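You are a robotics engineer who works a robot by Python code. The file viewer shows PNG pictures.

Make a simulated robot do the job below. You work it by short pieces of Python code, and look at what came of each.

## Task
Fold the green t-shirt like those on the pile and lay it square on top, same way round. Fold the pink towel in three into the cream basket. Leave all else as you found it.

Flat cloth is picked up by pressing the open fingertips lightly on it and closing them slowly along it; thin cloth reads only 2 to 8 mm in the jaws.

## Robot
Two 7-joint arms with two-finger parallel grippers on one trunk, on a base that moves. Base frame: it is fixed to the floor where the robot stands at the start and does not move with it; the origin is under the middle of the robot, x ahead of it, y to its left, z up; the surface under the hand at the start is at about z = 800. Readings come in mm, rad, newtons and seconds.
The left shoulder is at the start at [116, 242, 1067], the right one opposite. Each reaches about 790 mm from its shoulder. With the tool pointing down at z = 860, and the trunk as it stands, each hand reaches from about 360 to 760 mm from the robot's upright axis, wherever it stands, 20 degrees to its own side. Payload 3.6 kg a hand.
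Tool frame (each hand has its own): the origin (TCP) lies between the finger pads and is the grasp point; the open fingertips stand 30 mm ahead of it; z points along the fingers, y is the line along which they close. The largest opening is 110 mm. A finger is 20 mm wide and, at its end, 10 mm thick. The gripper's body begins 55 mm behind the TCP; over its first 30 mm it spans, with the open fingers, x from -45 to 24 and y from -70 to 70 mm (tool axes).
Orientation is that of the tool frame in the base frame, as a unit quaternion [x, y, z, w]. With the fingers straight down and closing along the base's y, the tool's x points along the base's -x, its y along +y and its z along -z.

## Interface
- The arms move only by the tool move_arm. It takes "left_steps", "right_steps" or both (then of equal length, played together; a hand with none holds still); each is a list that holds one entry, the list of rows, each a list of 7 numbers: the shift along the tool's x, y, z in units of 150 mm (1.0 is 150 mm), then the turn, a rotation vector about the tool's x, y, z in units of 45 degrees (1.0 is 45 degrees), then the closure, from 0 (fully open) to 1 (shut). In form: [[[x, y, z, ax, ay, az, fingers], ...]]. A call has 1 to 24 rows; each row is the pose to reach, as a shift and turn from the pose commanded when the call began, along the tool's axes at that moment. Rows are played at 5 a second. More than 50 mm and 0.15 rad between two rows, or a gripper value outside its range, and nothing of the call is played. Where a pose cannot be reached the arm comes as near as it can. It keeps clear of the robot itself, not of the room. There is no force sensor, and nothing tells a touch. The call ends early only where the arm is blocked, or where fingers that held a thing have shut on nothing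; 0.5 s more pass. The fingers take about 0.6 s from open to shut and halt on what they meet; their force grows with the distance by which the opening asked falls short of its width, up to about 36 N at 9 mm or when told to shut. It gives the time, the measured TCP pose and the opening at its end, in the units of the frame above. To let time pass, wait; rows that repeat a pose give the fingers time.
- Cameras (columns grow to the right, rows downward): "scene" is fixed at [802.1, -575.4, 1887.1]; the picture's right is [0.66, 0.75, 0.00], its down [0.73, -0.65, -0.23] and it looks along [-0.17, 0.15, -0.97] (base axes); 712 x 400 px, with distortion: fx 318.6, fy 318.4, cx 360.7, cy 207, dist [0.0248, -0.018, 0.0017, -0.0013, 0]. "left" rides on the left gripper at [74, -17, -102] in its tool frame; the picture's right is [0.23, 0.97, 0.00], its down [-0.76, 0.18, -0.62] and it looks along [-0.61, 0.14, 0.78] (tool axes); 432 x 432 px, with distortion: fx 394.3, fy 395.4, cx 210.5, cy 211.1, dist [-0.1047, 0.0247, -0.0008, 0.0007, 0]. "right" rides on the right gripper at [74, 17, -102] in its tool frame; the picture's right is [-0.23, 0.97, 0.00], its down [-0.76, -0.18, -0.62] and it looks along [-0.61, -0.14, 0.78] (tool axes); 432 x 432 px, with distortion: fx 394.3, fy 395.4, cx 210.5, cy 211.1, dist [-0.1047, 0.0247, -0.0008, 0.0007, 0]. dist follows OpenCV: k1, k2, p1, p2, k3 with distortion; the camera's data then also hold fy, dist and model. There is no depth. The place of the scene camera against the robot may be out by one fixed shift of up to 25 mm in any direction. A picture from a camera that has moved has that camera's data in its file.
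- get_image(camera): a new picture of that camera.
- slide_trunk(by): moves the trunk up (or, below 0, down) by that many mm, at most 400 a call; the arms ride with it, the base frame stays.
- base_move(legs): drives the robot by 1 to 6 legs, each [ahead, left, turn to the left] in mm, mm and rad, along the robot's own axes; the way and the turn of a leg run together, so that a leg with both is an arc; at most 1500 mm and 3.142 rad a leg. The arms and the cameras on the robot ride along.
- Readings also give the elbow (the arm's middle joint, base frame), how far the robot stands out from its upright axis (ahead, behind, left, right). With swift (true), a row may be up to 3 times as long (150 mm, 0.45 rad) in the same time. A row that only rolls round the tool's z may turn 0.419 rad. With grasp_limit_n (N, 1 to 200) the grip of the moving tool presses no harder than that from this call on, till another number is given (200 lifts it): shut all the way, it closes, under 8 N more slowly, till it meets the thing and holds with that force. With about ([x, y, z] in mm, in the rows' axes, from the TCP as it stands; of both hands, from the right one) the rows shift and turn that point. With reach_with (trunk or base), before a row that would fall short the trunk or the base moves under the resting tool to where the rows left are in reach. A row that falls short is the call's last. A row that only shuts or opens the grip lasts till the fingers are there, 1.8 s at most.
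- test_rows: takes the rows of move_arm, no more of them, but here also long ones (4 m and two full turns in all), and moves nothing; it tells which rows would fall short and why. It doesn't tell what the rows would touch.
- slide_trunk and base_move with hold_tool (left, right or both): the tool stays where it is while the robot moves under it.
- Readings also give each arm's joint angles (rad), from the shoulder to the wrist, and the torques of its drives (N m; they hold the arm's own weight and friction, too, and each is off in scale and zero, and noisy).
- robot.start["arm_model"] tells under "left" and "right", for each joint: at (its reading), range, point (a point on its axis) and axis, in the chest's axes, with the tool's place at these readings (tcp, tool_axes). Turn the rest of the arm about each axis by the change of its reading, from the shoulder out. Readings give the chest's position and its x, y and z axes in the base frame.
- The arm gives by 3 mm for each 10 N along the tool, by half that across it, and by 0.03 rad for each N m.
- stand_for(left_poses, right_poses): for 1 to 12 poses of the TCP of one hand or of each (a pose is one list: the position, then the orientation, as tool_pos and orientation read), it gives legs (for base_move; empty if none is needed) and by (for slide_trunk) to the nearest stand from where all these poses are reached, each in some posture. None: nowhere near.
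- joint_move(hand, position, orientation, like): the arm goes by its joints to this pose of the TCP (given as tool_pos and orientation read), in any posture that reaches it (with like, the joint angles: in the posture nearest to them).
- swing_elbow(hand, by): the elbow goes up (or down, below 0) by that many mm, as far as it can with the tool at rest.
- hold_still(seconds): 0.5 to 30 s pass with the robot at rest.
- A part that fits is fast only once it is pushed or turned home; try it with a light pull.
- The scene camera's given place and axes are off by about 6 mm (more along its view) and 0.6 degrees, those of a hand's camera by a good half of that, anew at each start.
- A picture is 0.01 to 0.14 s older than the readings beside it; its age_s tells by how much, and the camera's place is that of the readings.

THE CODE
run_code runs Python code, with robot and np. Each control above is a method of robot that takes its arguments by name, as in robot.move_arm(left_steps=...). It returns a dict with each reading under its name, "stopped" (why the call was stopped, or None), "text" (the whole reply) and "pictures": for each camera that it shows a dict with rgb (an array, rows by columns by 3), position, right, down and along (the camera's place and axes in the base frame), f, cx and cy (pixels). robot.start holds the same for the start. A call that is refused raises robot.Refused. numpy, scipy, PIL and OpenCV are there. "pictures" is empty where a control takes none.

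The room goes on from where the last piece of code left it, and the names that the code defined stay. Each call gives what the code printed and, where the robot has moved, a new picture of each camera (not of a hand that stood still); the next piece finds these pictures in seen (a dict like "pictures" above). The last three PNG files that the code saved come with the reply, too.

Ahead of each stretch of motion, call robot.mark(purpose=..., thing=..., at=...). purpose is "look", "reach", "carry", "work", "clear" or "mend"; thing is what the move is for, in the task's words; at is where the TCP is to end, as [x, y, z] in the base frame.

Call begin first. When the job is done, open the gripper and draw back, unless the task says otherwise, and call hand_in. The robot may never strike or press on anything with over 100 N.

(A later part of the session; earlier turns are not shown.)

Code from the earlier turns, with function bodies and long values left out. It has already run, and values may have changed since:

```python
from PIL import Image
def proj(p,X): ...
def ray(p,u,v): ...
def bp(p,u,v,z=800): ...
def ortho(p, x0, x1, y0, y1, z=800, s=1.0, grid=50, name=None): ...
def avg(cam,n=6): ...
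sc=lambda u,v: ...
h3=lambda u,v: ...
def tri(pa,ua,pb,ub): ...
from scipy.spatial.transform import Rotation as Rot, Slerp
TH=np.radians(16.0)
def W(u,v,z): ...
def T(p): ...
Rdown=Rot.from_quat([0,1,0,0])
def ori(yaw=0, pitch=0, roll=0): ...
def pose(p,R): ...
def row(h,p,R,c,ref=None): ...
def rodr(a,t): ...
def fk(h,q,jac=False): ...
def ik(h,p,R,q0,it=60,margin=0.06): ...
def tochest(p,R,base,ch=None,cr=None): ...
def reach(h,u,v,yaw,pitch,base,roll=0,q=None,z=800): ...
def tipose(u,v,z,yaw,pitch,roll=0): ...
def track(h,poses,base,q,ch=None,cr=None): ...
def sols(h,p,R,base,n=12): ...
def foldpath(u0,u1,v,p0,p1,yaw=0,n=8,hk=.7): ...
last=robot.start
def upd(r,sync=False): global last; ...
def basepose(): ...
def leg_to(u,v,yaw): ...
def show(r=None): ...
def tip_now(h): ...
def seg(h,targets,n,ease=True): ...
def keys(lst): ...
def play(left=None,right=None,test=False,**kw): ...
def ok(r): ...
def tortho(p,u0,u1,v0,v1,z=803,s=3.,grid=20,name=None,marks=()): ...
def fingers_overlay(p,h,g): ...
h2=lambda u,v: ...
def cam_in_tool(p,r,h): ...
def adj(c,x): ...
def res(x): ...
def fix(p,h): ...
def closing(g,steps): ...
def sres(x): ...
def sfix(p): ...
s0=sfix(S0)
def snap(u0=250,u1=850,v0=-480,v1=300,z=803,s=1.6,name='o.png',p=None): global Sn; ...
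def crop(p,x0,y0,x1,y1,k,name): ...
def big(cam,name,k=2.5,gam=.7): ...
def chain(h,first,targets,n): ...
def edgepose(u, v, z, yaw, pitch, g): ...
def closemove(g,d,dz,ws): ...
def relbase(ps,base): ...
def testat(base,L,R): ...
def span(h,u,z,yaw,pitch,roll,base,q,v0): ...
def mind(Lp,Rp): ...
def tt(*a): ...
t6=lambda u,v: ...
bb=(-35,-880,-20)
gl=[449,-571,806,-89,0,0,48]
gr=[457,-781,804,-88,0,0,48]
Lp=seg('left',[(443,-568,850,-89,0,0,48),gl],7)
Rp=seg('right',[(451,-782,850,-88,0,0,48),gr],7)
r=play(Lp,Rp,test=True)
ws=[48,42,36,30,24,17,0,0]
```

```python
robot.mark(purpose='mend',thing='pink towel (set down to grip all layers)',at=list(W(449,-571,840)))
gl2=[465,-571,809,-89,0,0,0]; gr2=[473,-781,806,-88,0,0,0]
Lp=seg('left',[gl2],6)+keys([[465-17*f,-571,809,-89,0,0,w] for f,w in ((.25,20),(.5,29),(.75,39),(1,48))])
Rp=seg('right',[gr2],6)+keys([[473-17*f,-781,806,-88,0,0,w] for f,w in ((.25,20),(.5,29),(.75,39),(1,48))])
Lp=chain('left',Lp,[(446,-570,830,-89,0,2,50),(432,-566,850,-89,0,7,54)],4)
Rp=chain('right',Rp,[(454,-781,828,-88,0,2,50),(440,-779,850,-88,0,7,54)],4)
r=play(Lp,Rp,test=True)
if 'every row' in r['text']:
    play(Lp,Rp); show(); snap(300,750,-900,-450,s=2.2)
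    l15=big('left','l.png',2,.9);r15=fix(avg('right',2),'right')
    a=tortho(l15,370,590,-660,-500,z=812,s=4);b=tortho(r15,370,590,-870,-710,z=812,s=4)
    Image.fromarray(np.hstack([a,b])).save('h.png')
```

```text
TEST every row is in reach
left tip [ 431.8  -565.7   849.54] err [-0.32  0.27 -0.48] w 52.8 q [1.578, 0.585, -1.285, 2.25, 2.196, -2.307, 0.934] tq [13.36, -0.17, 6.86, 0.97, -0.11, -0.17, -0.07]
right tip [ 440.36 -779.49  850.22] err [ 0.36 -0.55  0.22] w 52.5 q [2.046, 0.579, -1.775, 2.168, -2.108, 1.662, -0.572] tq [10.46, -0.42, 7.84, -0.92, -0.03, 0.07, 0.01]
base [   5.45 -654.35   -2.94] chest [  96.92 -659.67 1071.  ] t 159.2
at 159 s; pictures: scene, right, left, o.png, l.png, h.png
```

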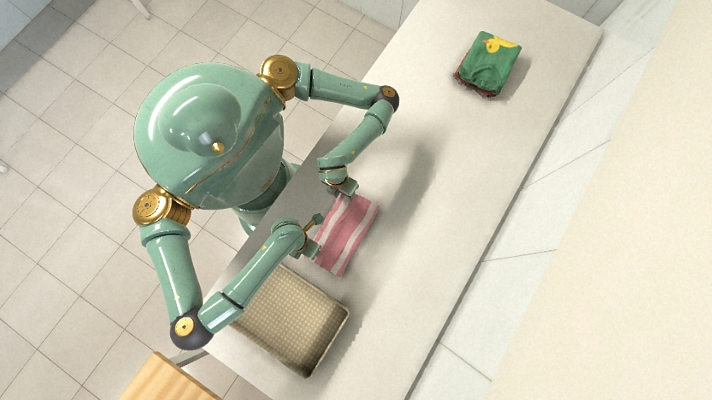

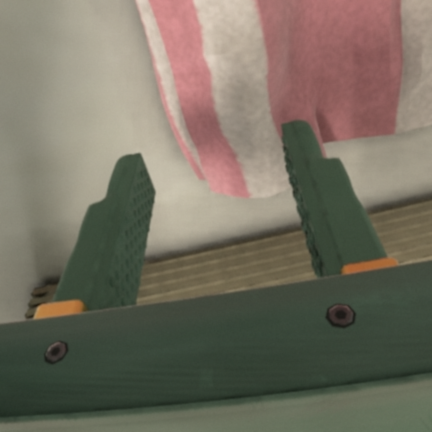

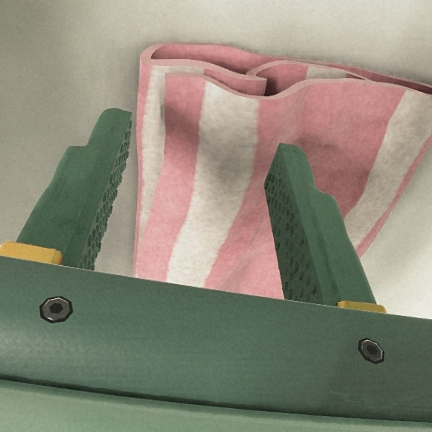

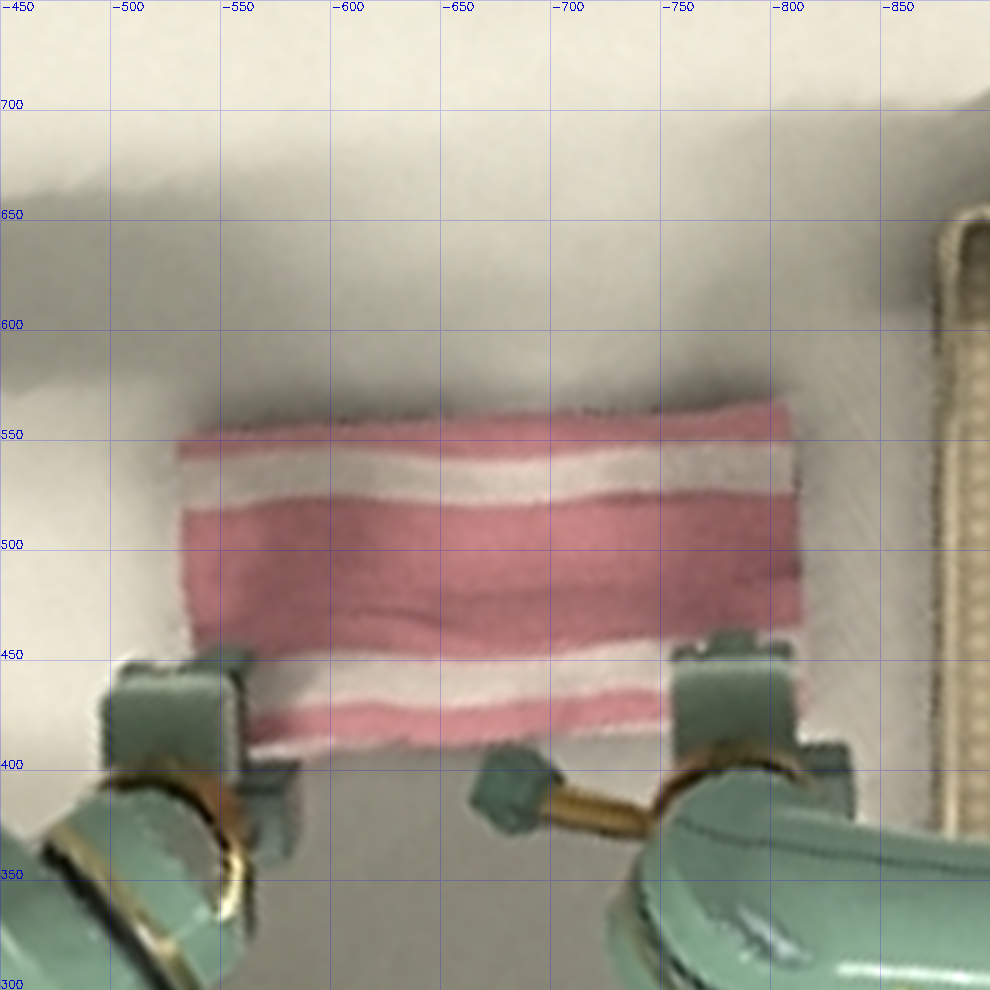

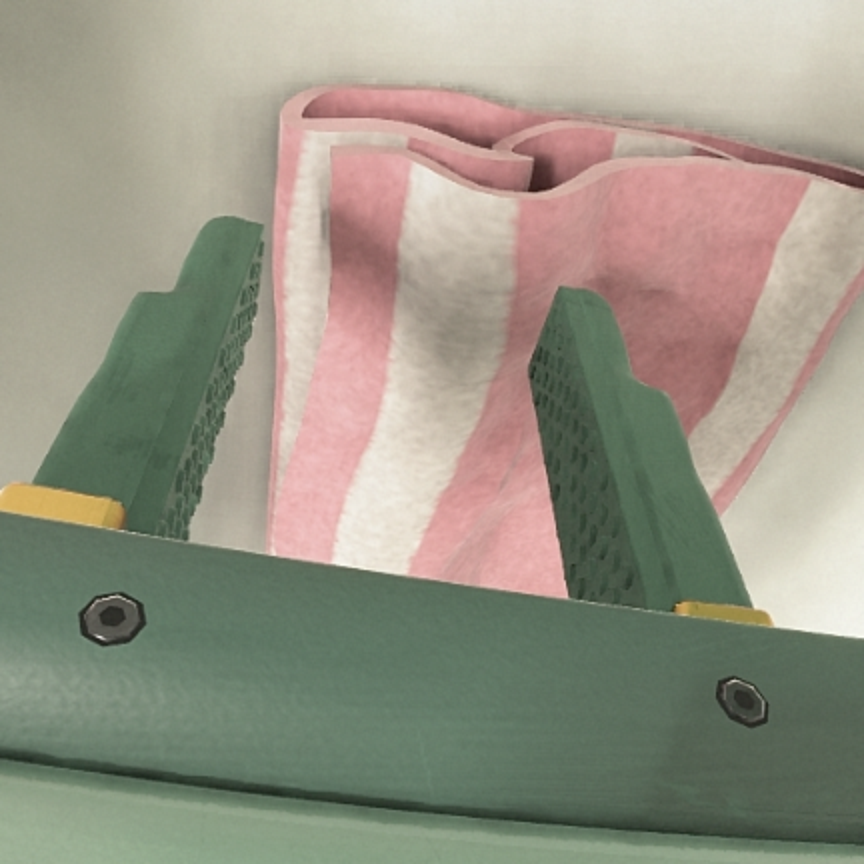

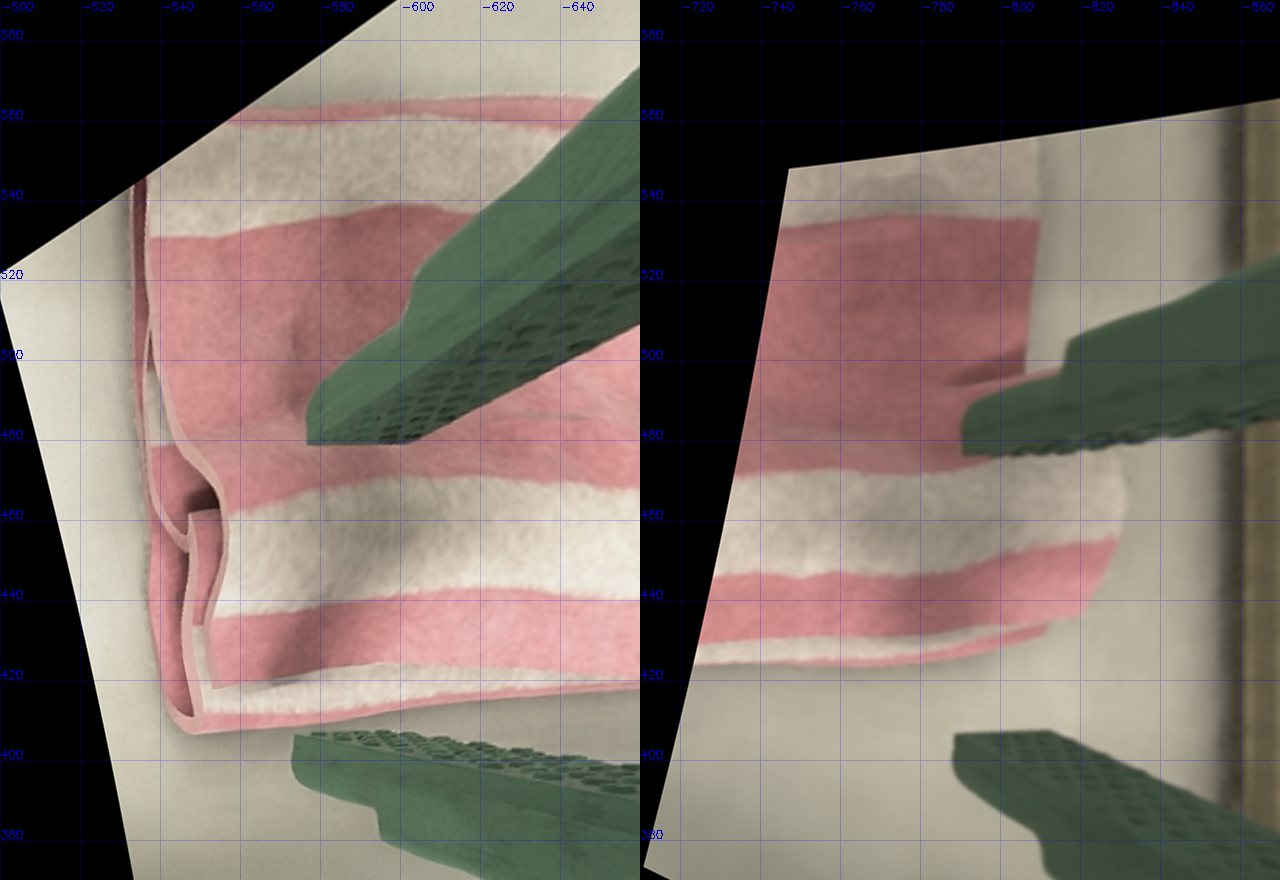

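```python
robot.mark(purpose='reach',thing='pink towel (folded, near edge)',at=list(W(430,-574,832)))
gl=[429,-574,802,-86,0,8.5,52]; gr=[444,-779,799.5,-87,0,8.5,52]
def edgeclose(g,ws,r1):
    out=[];w0=g[6];r0=g[5];d=np.array([np.cos(np.radians(g[3]+90)),np.sin(np.radians(g[3]+90))])
    xi=(w0/2+3)*np.cos(np.radians(r0)); zi=g[2]+(w0/2+3)*np.sin(np.radians(r0))
    for w in ws:
        we=max(w,11); f=(w0-we)/(w0-11); ro=r0+(r1-r0)*f
        s=xi-(we/2+3)*np.cos(np.radians(ro))
        out.append([g[0]+s*d[0],g[1]+s*d[1],zi-(we/2+3)*np.sin(np.radians(ro))-1.0*f,g[3],0,ro,w])
    return keys(out)
ws=[46,40,34,28,22,16,0,0]
Lp,Rp=seg('left',[gl],5),seg('right',[gr],5)
r=play(Lp+edgeclose(gl,ws,16),Rp+edgeclose(gr,ws,16),test=True)
if 'every row' in r['text']:
    play(Lp,Rp); show()
```

```text
TEST every row is in reach
left tip [ 429.57 -573.99  807.11] err [0.08 0.01 5.03] w 52.5 q [1.447, 0.555, -1.325, 2.25, 2.0, -2.302, 0.983] tq [8.7, -0.56, 2.85, 1.34, 0.68, 0.67, -0.13]
right tip [ 443.98 -778.69  804.01] err [-0.55  0.35  4.43] w 52.8 q [1.953, 0.562, -1.852, 2.168, -2.255, 1.583, -0.503] tq [7.68, -0.32, 4.53, 0.45, 0.16, -0.19, 0.08]
base [   5.42 -654.45   -2.94] chest [  94.47 -659.9  1072.  ] t 160.8
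at 161 s; pictures: scene, right, left
```

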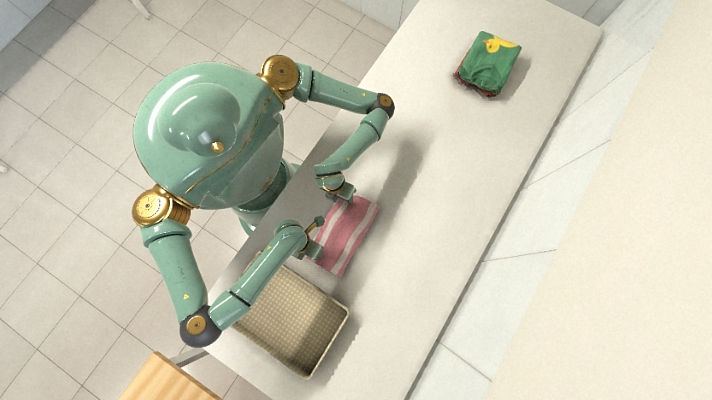

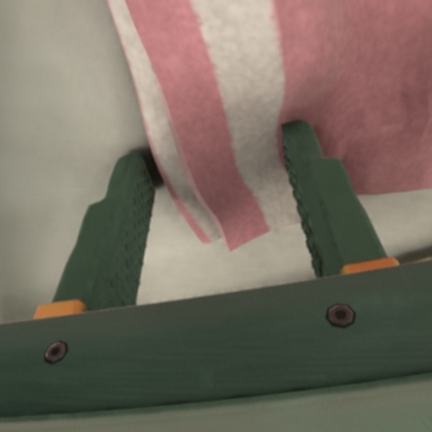

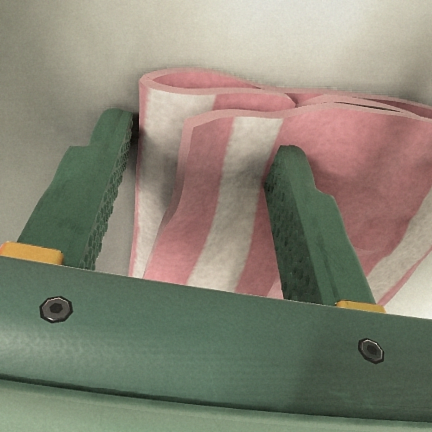

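```python
gl[2]+=1; gr[2]+=0.5
play(edgeclose(gl,ws,16),edgeclose(gr,ws,16)); show()
big('left','l0.png',2,.9)
if min(last['left_grip_width'],last['right_grip_width'])>3:
    robot.mark(purpose='carry',thing='pink towel (into the cream basket)',at=list(W(582,-960,845)))
    play(seg('left',[(462,-573,875,-86,0,12,0)],5),seg('right',[(477,-778,875,-87,0,12,0)],5)); show()
    big('left','l.png',2,.9)
snap(300,750,-900,-450,s=2.2);
```

```text
left tip [ 448.88 -574.11  808.77] err [-0.94 -1.47  4.72] w 10.5 q [1.44, 0.552, -1.34, 2.267, 1.876, -2.328, 0.99] tq [9.04, 2.36, 3.5, 0.66, 0.24, -0.1, -0.18]
right tip [ 463.16 -776.74  806.08] err [-1.38  0.97  5.12] w 7.8 q [1.96, 0.564, -1.871, 2.187, -2.374, 1.555, -0.452] tq [7.69, 0.9, 4.0, -1.13, -0.18, 0.32, 0.1]
base [   5.45 -654.35   -2.94] chest [  94.27 -659.85 1071.9 ] t 163.1
left tip [ 462.78 -573.49  874.55] err [ 0.8  -0.55 -0.44] w 9.3 q [1.651, 0.546, -1.283, 2.18, 2.192, -2.34, 0.969] tq [13.37, -0.14, 7.06, 1.01, -0.17, -0.16, -0.08]
right tip [ 478.04 -778.55  874.28] err [ 0.91 -0.56 -0.74] w 7.5 q [2.094, 0.569, -1.768, 2.094, -2.126, 1.649, -0.642] tq [10.34, 0.25, 8.01, -1.45, -0.19, 0.03, 0.05]
base [   5.45 -654.35   -2.94] chest [  96.14 -659.86 1071.8 ] t 165.2
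at 165 s; pictures: scene, right, left, l0.png, l.png, o.png
```

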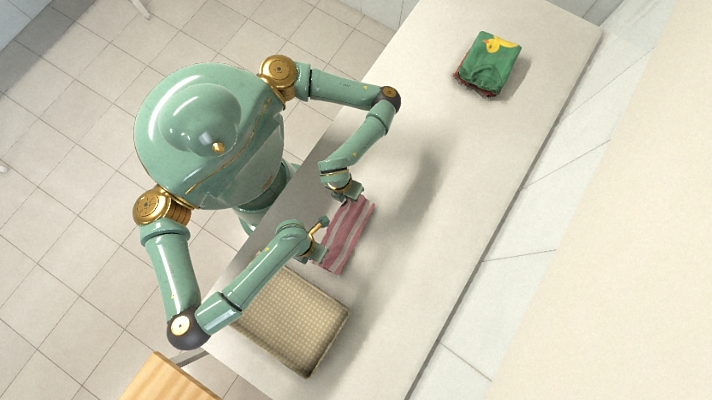

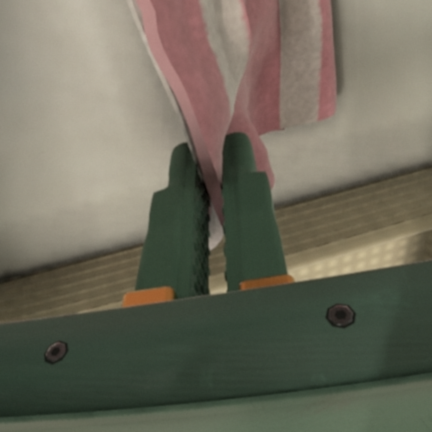

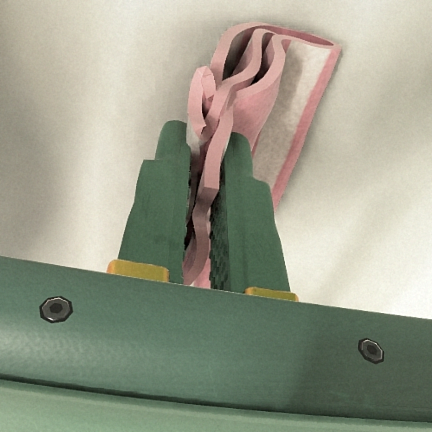

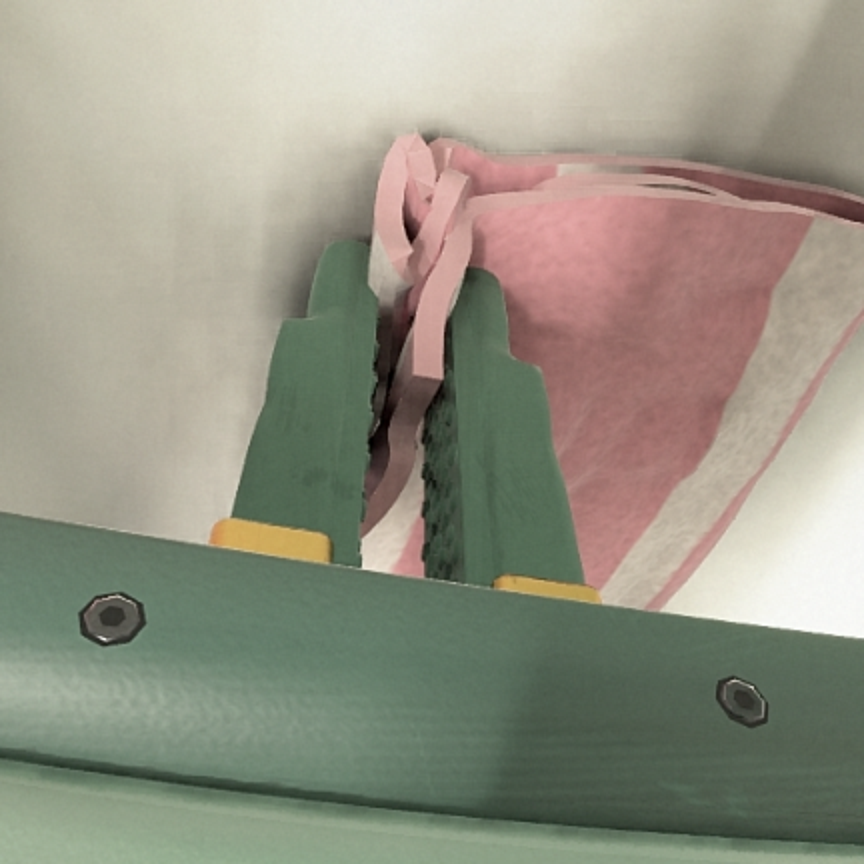

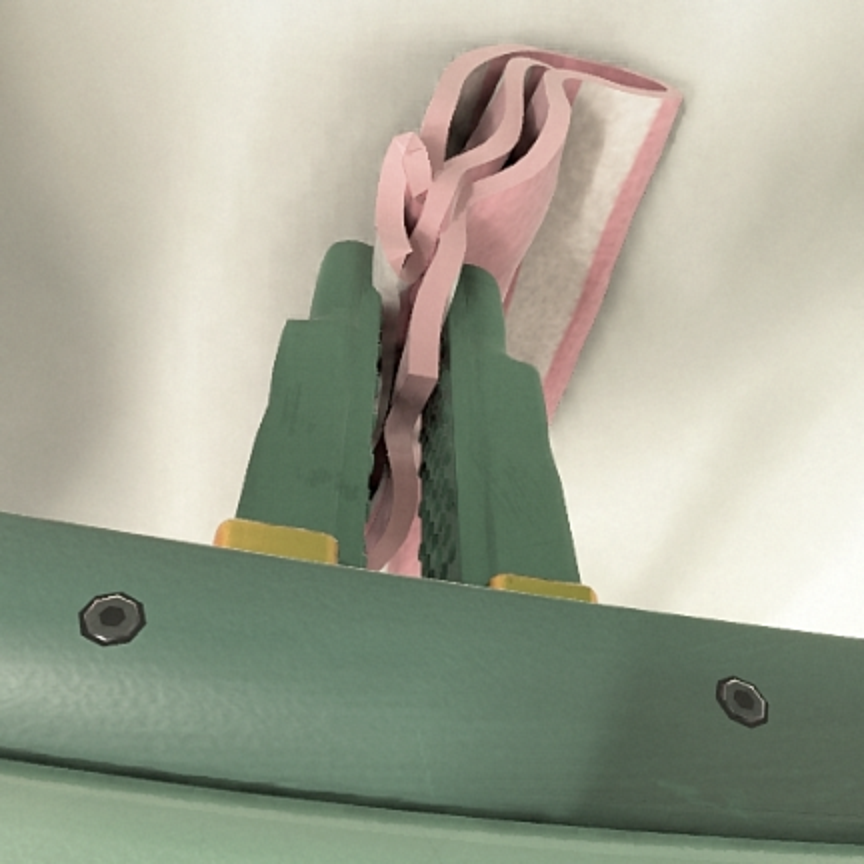

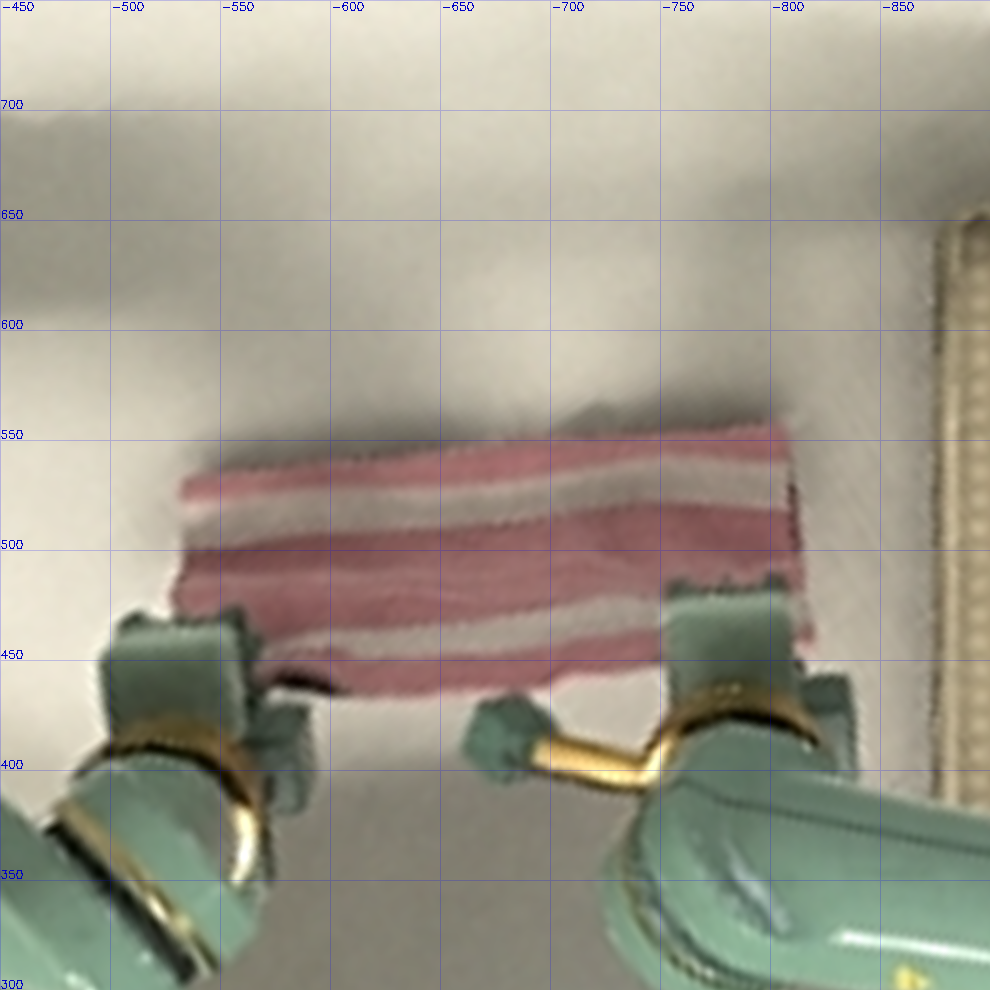

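```python
bb=(-35,-880,-20)
fin=relbase(keys([(581,-1040,995,-180,0,4,0),(375,-1040,995,-181,0,4,0)]),bb)
def astip(p,R):
    t=T(p+R.apply([0,0,30])); e=(Rot.from_euler('z',-TH)*R*Rdown.inv()).as_euler('ZYX',degrees=True); return [t[0],t[1],t[2],e[0],-e[1],e[2],0]
fl,fr=astip(*fin[0][:2]),astip(*fin[1][:2]); print(np.array(fl),np.array(fr))
c0=np.array([469.5,-675.5]);c1=(np.array(fl[:2])+fr[:2])/2
a0=np.arctan2(-573+778,462-477);a1=np.arctan2(fl[1]-fr[1],fl[0]-fr[0])
n=15;Lk=[];Rk=[]
for i in range(1,n+1):
    x=i/n; fz=np.sin(min(1,x*1.5)*np.pi/2); f=np.clip((x-.13)/.87,0,1); f=.6*f+.4*(.5-.5*np.cos(np.pi*f))
    c=c0+(c1-c0)*f;a=a0+(a1-a0)*f;d=103*np.array([np.cos(a),np.sin(a)]);z=875+120*fz
    Lk.append([*(c+d),z,-86+(fl[3]+86)*f,0,12-8*f,0]);Rk.append([*(c-d),z,-87+(fr[3]+87)*f,0,12-8*f,0])
Lp,Rp=keys(Lk),keys(Rk)
r=play(Lp,Rp,test=True)
if 'every row' in r['text']:
    play(Lp,Rp); show()
    if min(last['left_grip_width'],last['right_grip_width'])>4:
        upd(robot.base_move(legs=[leg_to(*bb)]),True); show()
snap(250,750,-1200,-700,s=2);
```

```text
[ 641.28 -626.55  995.   -162.94   -0.      4.      0.  ] [ 444.35 -687.    995.   -163.94   -0.      4.      0.  ]
TEST every row is in reach
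left tip [ 641.42 -626.39  994.38] err [ 0.08  0.26 -0.63] w 9.0 q [1.904, 0.091, -1.066, 0.927, 2.335, -2.531, -0.983] tq [18.72, 1.04, 5.29, 2.48, -0.29, -0.22, -0.18]
right tip [ 445.45 -686.97  994.58] err [ 1.19  0.11 -0.43] w 7.5 q [2.236, 0.215, -1.532, 1.723, -1.911, 2.096, 0.473] tq [10.88, 1.51, 8.04, -1.82, 0.3, 0.49, 0.06]
base [   5.45 -654.35   -2.94] chest [  96.2  -659.67 1071.4 ] t 168.8
left tip [  581.73 -1036.12   994.47] err [0. 0. 0.] w 8.7 q [1.904, 0.087, -1.066, 0.922, 2.335, -2.531, -0.983] tq [19.61, 0.42, 5.35, 1.99, -0.4, -0.25, -0.17]
right tip [  376.12 -1036.54   994.78] err [0. 0. 0.] w 7.5 q [2.236, 0.215, -1.532, 1.723, -1.911, 2.098, 0.476] tq [10.85, 1.25, 8.04, -1.55, 0.22, 0.45, 0.14]
base [ -40.1  -871.61  -20.18] chest [  50.92 -907.18 1071.4 ] t 171.2
at 173 s; pictures: scene, right, left, o.png
```

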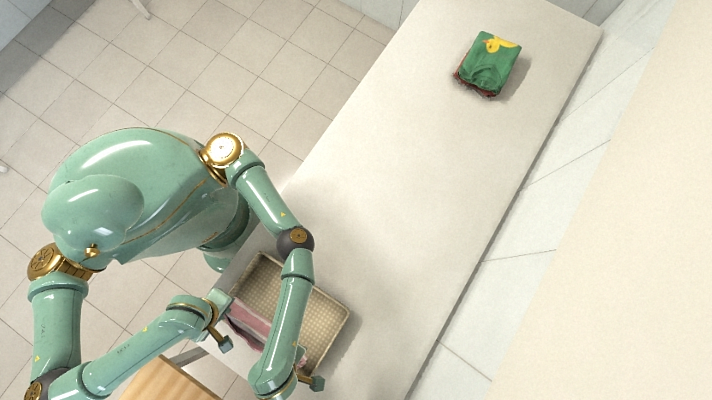

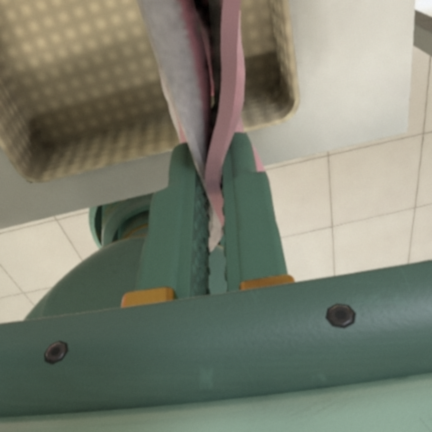

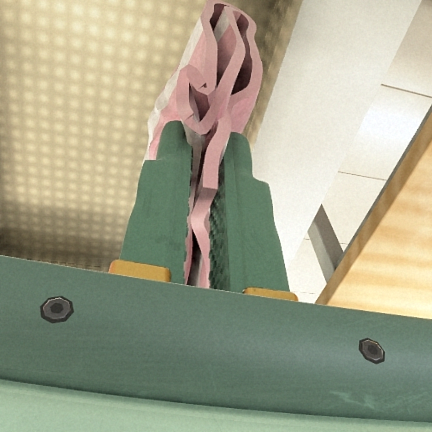

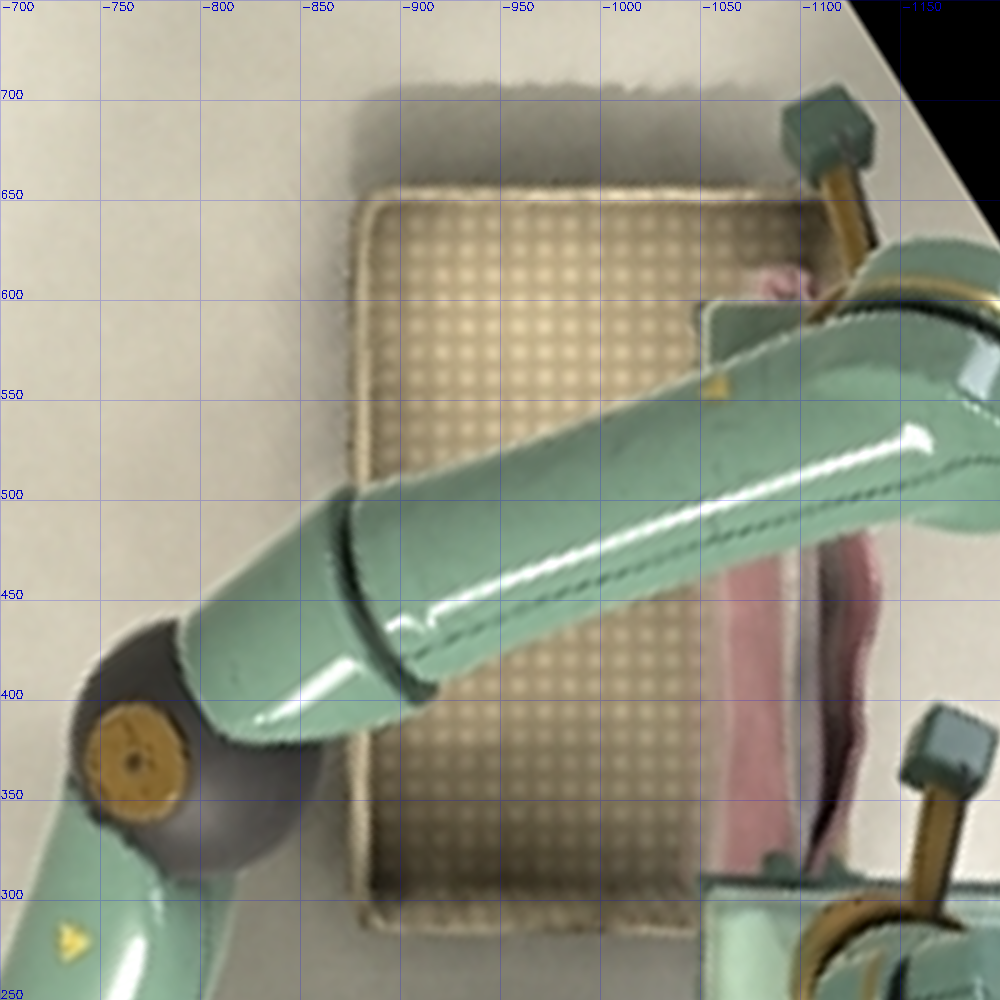

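```python
l16=big('left','l.png',2,.8);r16=fix(avg('right',3),'right')
a=tortho(r16,250,450,-1150,-840,z=858,s=3);b=tortho(r16,250,450,-1150,-840,z=806,s=3)
Image.fromarray(np.vstack([a,b])).save('h.png')
s8=lambda u,v:(205+(u+.5)/8-.5,240+(v+.5)/8-.5)
print(tt(r16,(29,181),s0,s8(432,92)),tt(r16,(298,110),s0,s8(88,592)))
```

```text
(array([ 309.67, -877.09,  854.2 ]), np.float64(14.2)) (array([  298.28, -1108.68,   821.37]), np.float64(9.9))
at 174 s; pictures: l.png, h.png
```

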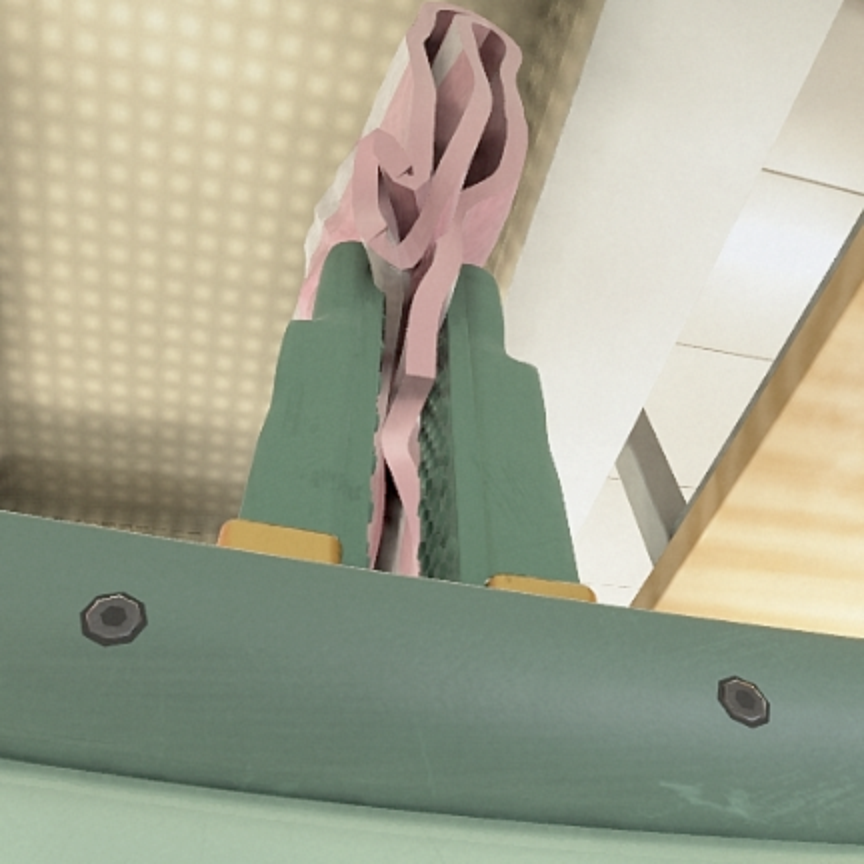

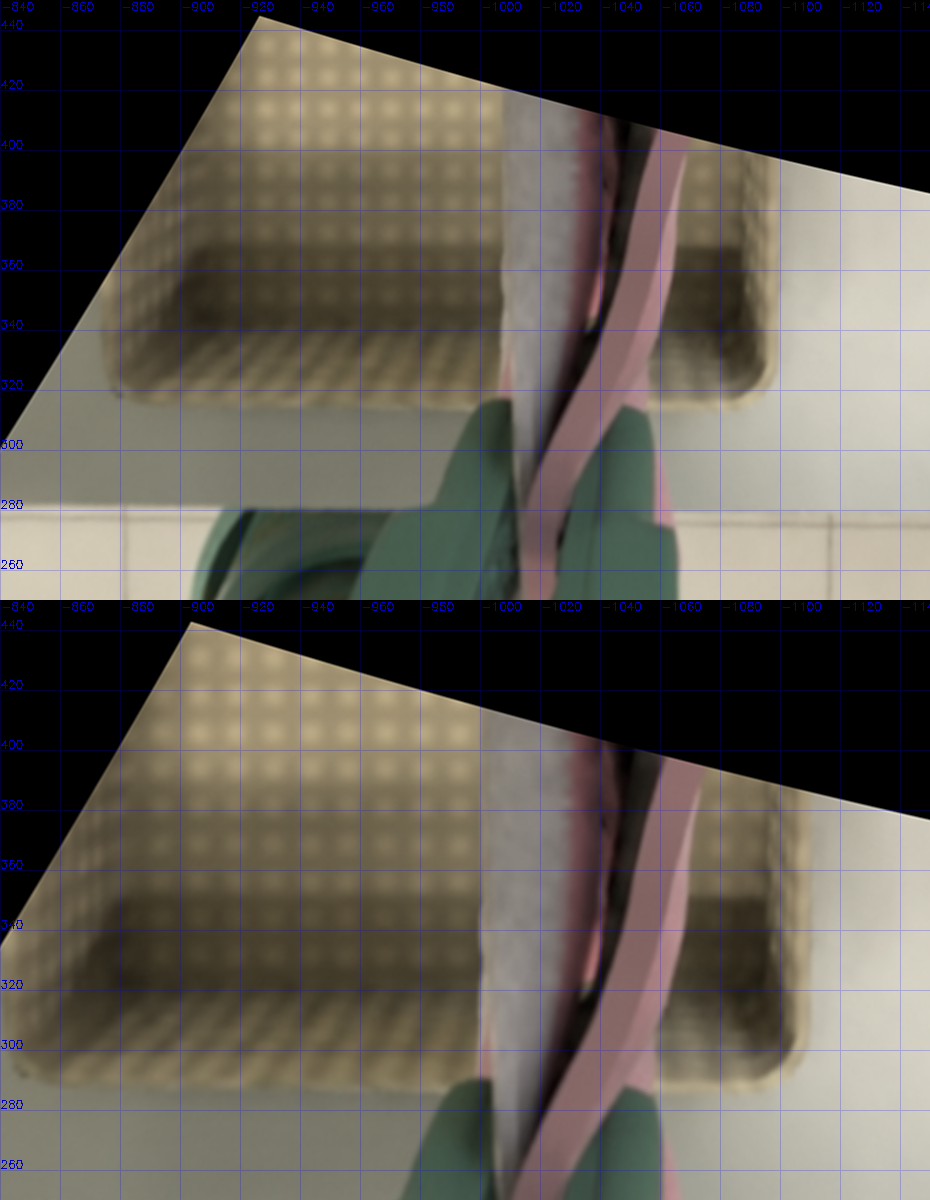

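```python
Lp=seg('left',[(585,-1041,945,-180,0,4,0),(586,-1040,908,-180,0,4,0),(586,-1003,864,-180,0,10,0),(586,-957,822,-180,0,15,0)],16)
Rp=seg('right',[(380,-1041,945,-181,0,4,0),(381,-1040,908,-181,0,4,0),(381,-1003,863,-181,0,10,0),(381,-957,820,-181,0,15,0)],16)
r=play(Lp,Rp,test=True)
if 'every row' in r['text']:
    play(Lp,Rp); show(); snap(250,750,-1200,-700,z=815,s=2); big('left','l.png',2,.8)
```

```text
TEST every row is in reach
left tip [ 585.88 -957.22  822.82] err [-0.11 -0.24  0.82] w 9.0 q [1.333, 0.445, -0.845, 1.47, 1.881, -2.133, -1.278] tq [16.3, 1.94, 5.91, 3.48, -0.14, -0.06, -0.04]
right tip [ 381.55 -955.59  820.17] err [0.54 1.21 0.22] w 7.5 q [1.962, -0.164, -1.782, 1.578, -2.133, 1.941, 0.759] tq [9.63, 0.77, 7.78, -0.12, 0.11, 0.2, 0.12]
base [ -40.1  -871.61  -20.18] chest [  50.87 -906.64 1071.5 ] t 177.4
at 177 s; pictures: scene, right, left, o.png, l.png
```

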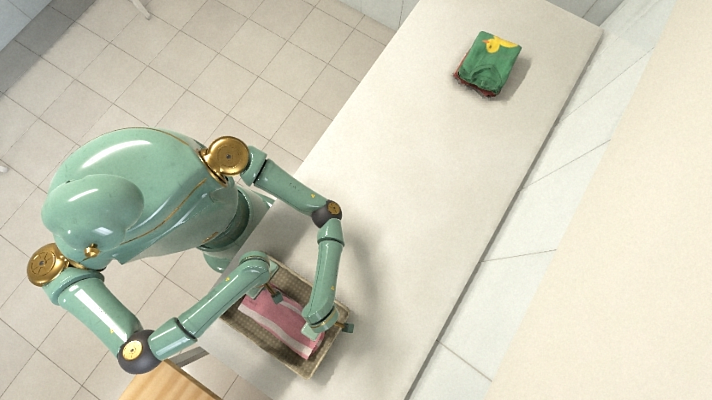

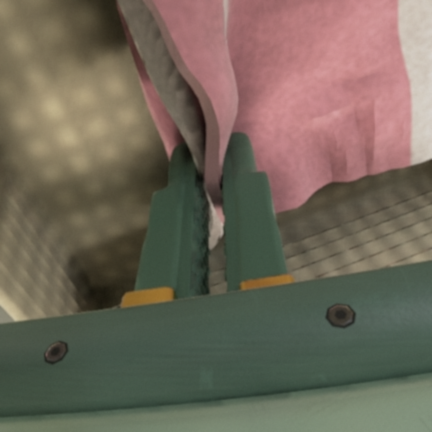

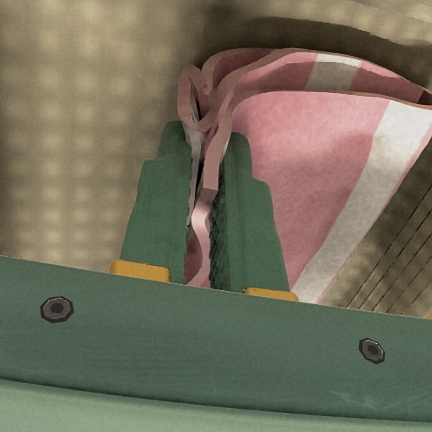

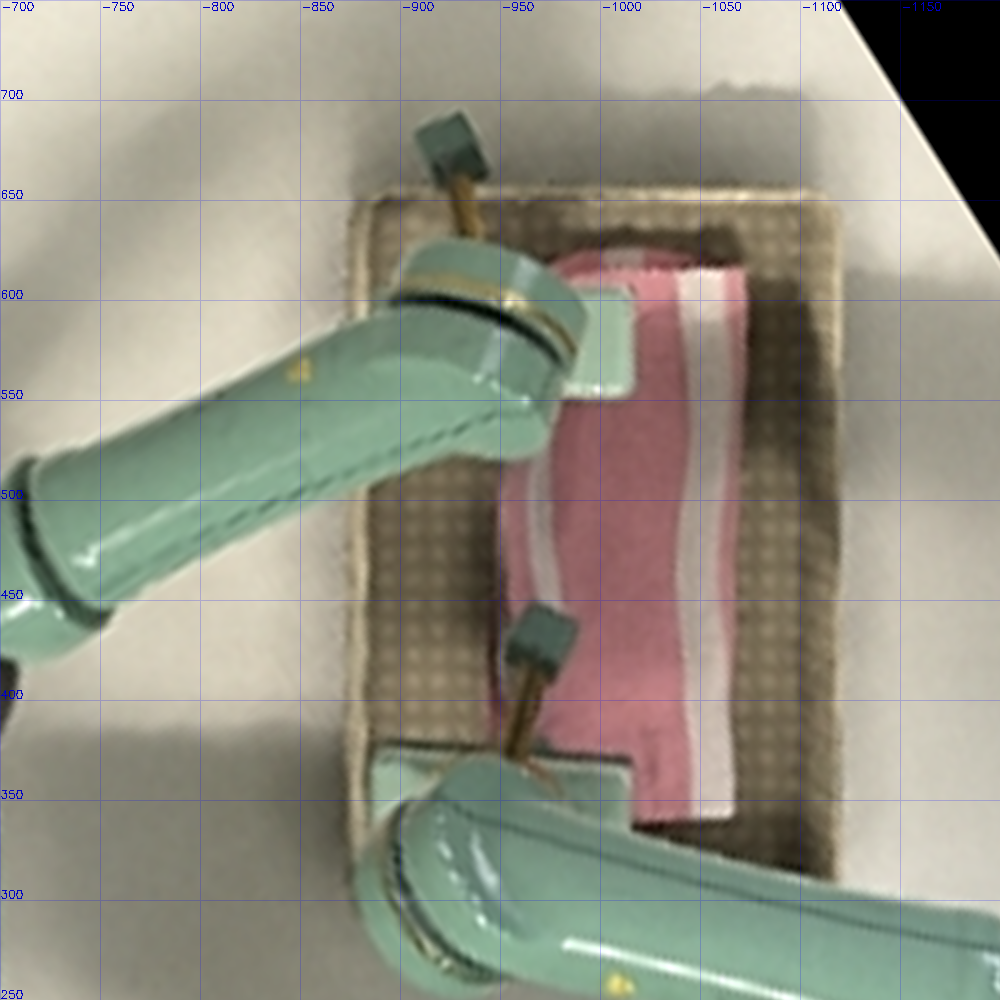

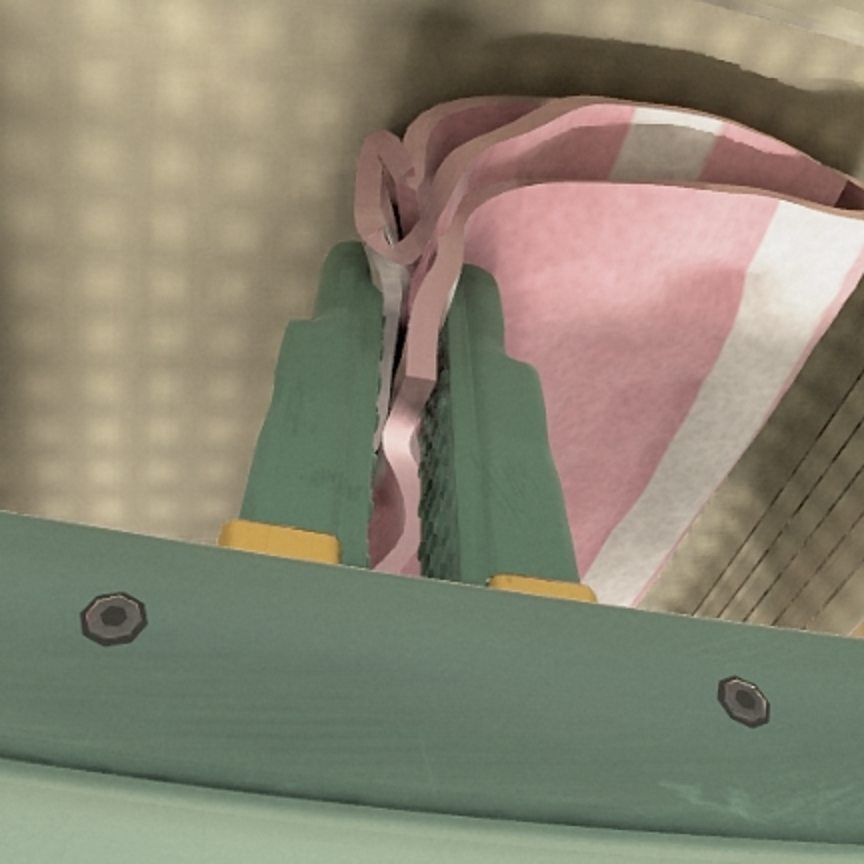

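```python
robot.mark(purpose='clear',thing='pink towel (in the basket)',at=list(W(586,-935,930)))
Lp=keys([(586,-951,825,-180,0,14,20),(586,-944,828,-180,0,12,32),(586,-937,831,-180,0,9,44)])
Rp=keys([(381,-951,823,-181,0,14,20),(381,-944,826,-181,0,12,32),(381,-937,829,-181,0,9,44)])
play(Lp,Rp); show(); snap(250,750,-1200,-700,z=815,s=2); big('left','l.png',2,.8);big('right','r.png',2,.8);
```

```text
left tip [ 585.97 -936.89  830.98] err [-0.03  0.18 -0.03] w 44.4 q [1.405, 0.473, -0.923, 1.47, 1.977, -2.234, -1.189] tq [17.55, 0.35, 6.62, 3.14, -0.01, 0.09, -0.04]
right tip [ 381.99 -936.23  828.99] err [ 1.09  0.89 -0.03] w 43.8 q [1.939, -0.15, -1.719, 1.581, -2.117, 1.904, 0.773] tq [10.35, 0.56, 8.02, -0.5, -0.04, 0.17, 0.05]
base [ -40.1  -871.61  -20.18] chest [  51.47 -906.71 1071.5 ] t 179.0
at 179 s; pictures: scene, right, left, o.png, l.png, r.png
```

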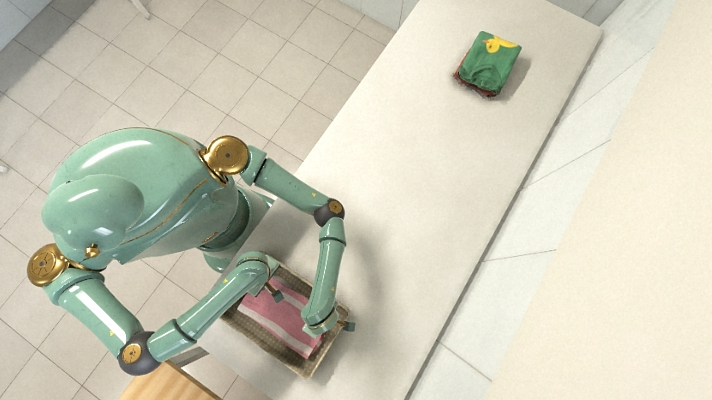

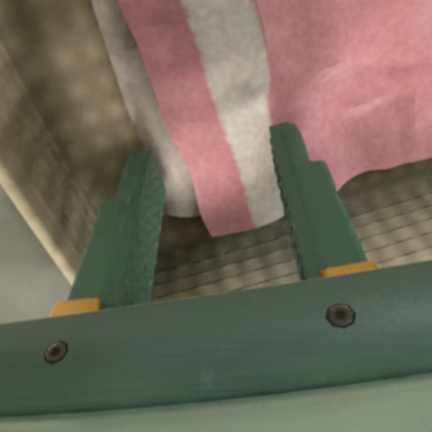

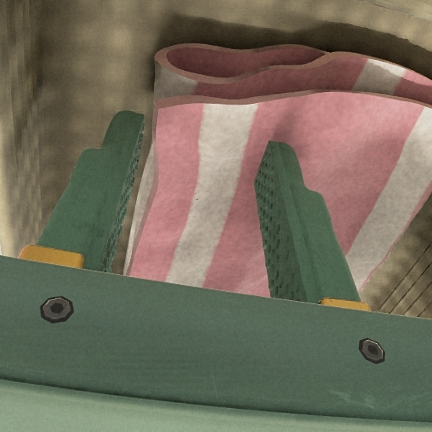

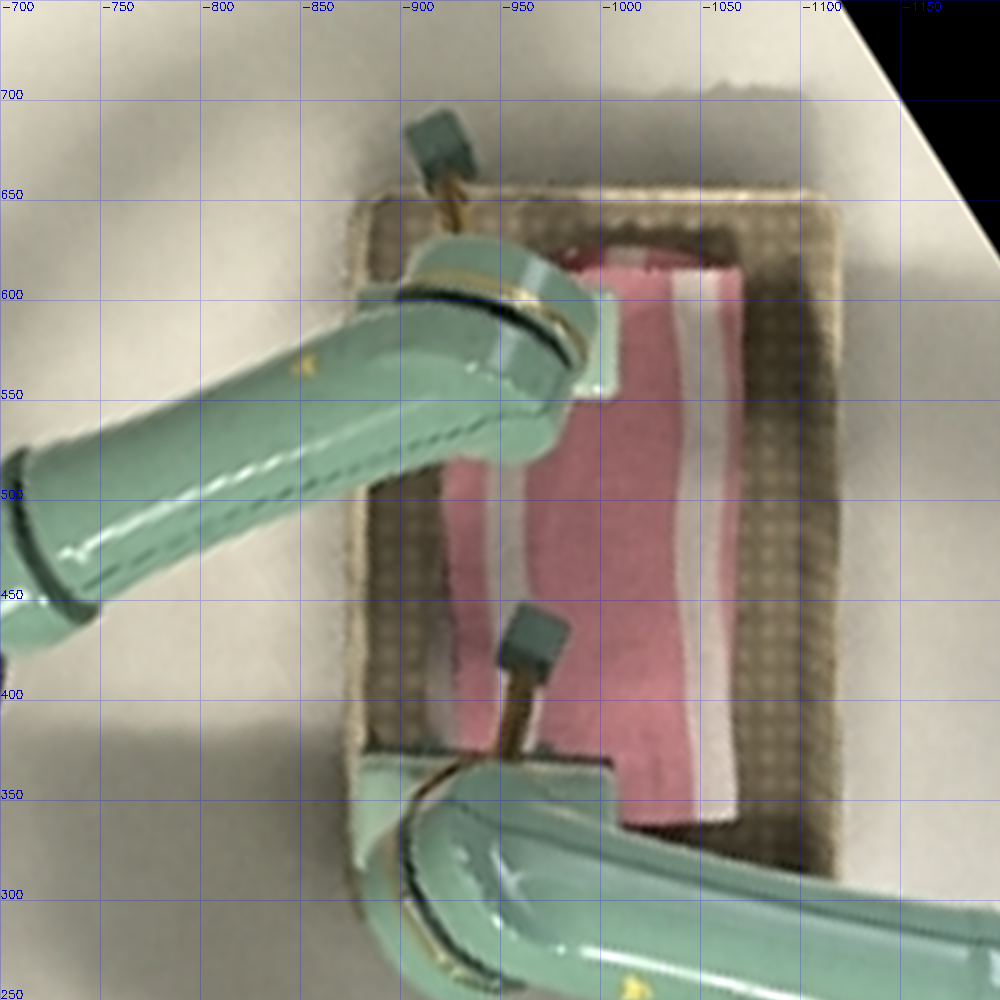

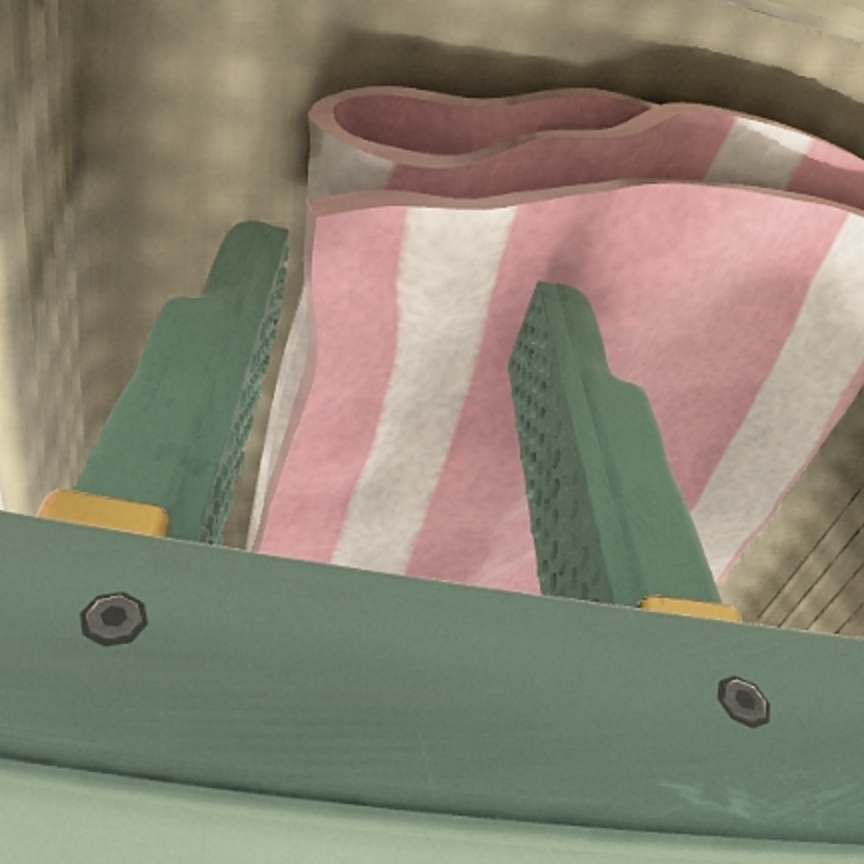

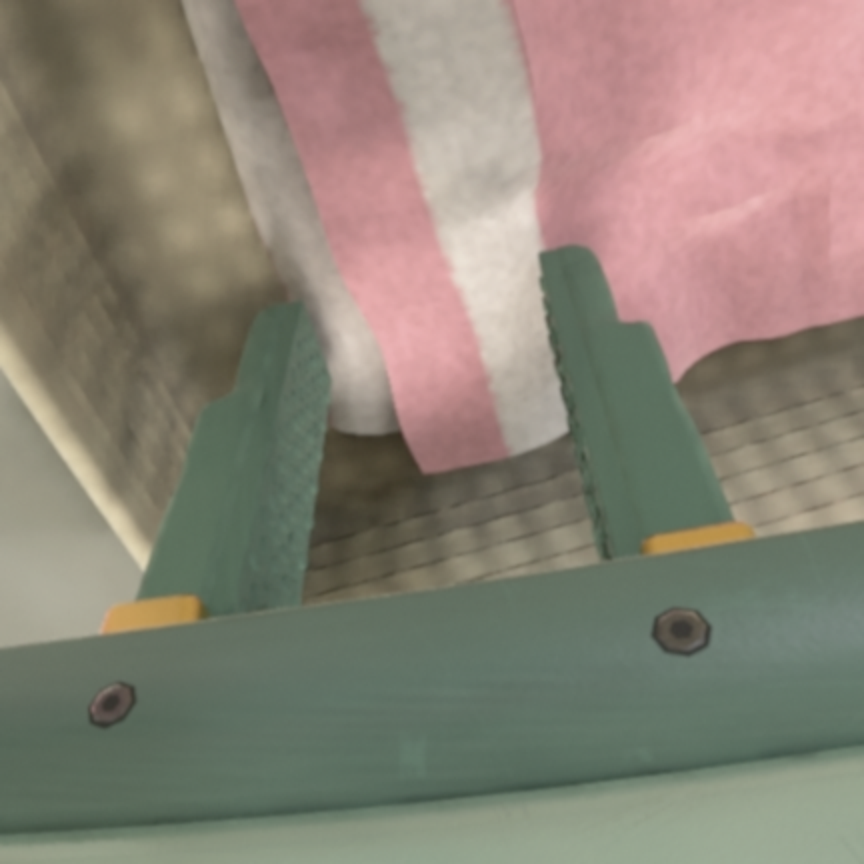

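```python
show()
```

```text
left tip [ 585.97 -936.89  830.98] err [-0.03  0.18 -0.03] w 44.4 q [1.405, 0.473, -0.923, 1.47, 1.977, -2.234, -1.189] tq [17.55, 0.35, 6.62, 3.14, -0.01, 0.09, -0.04]
right tip [ 381.99 -936.23  828.99] err [ 1.09  0.89 -0.03] w 43.8 q [1.939, -0.15, -1.719, 1.581, -2.117, 1.904, 0.773] tq [10.35, 0.56, 8.02, -0.5, -0.04, 0.17, 0.05]
base [ -40.1  -871.61  -20.18] chest [  51.47 -906.71 1071.5 ] t 179.0
at 179 s; pictures: none, as the robot has not moved
```

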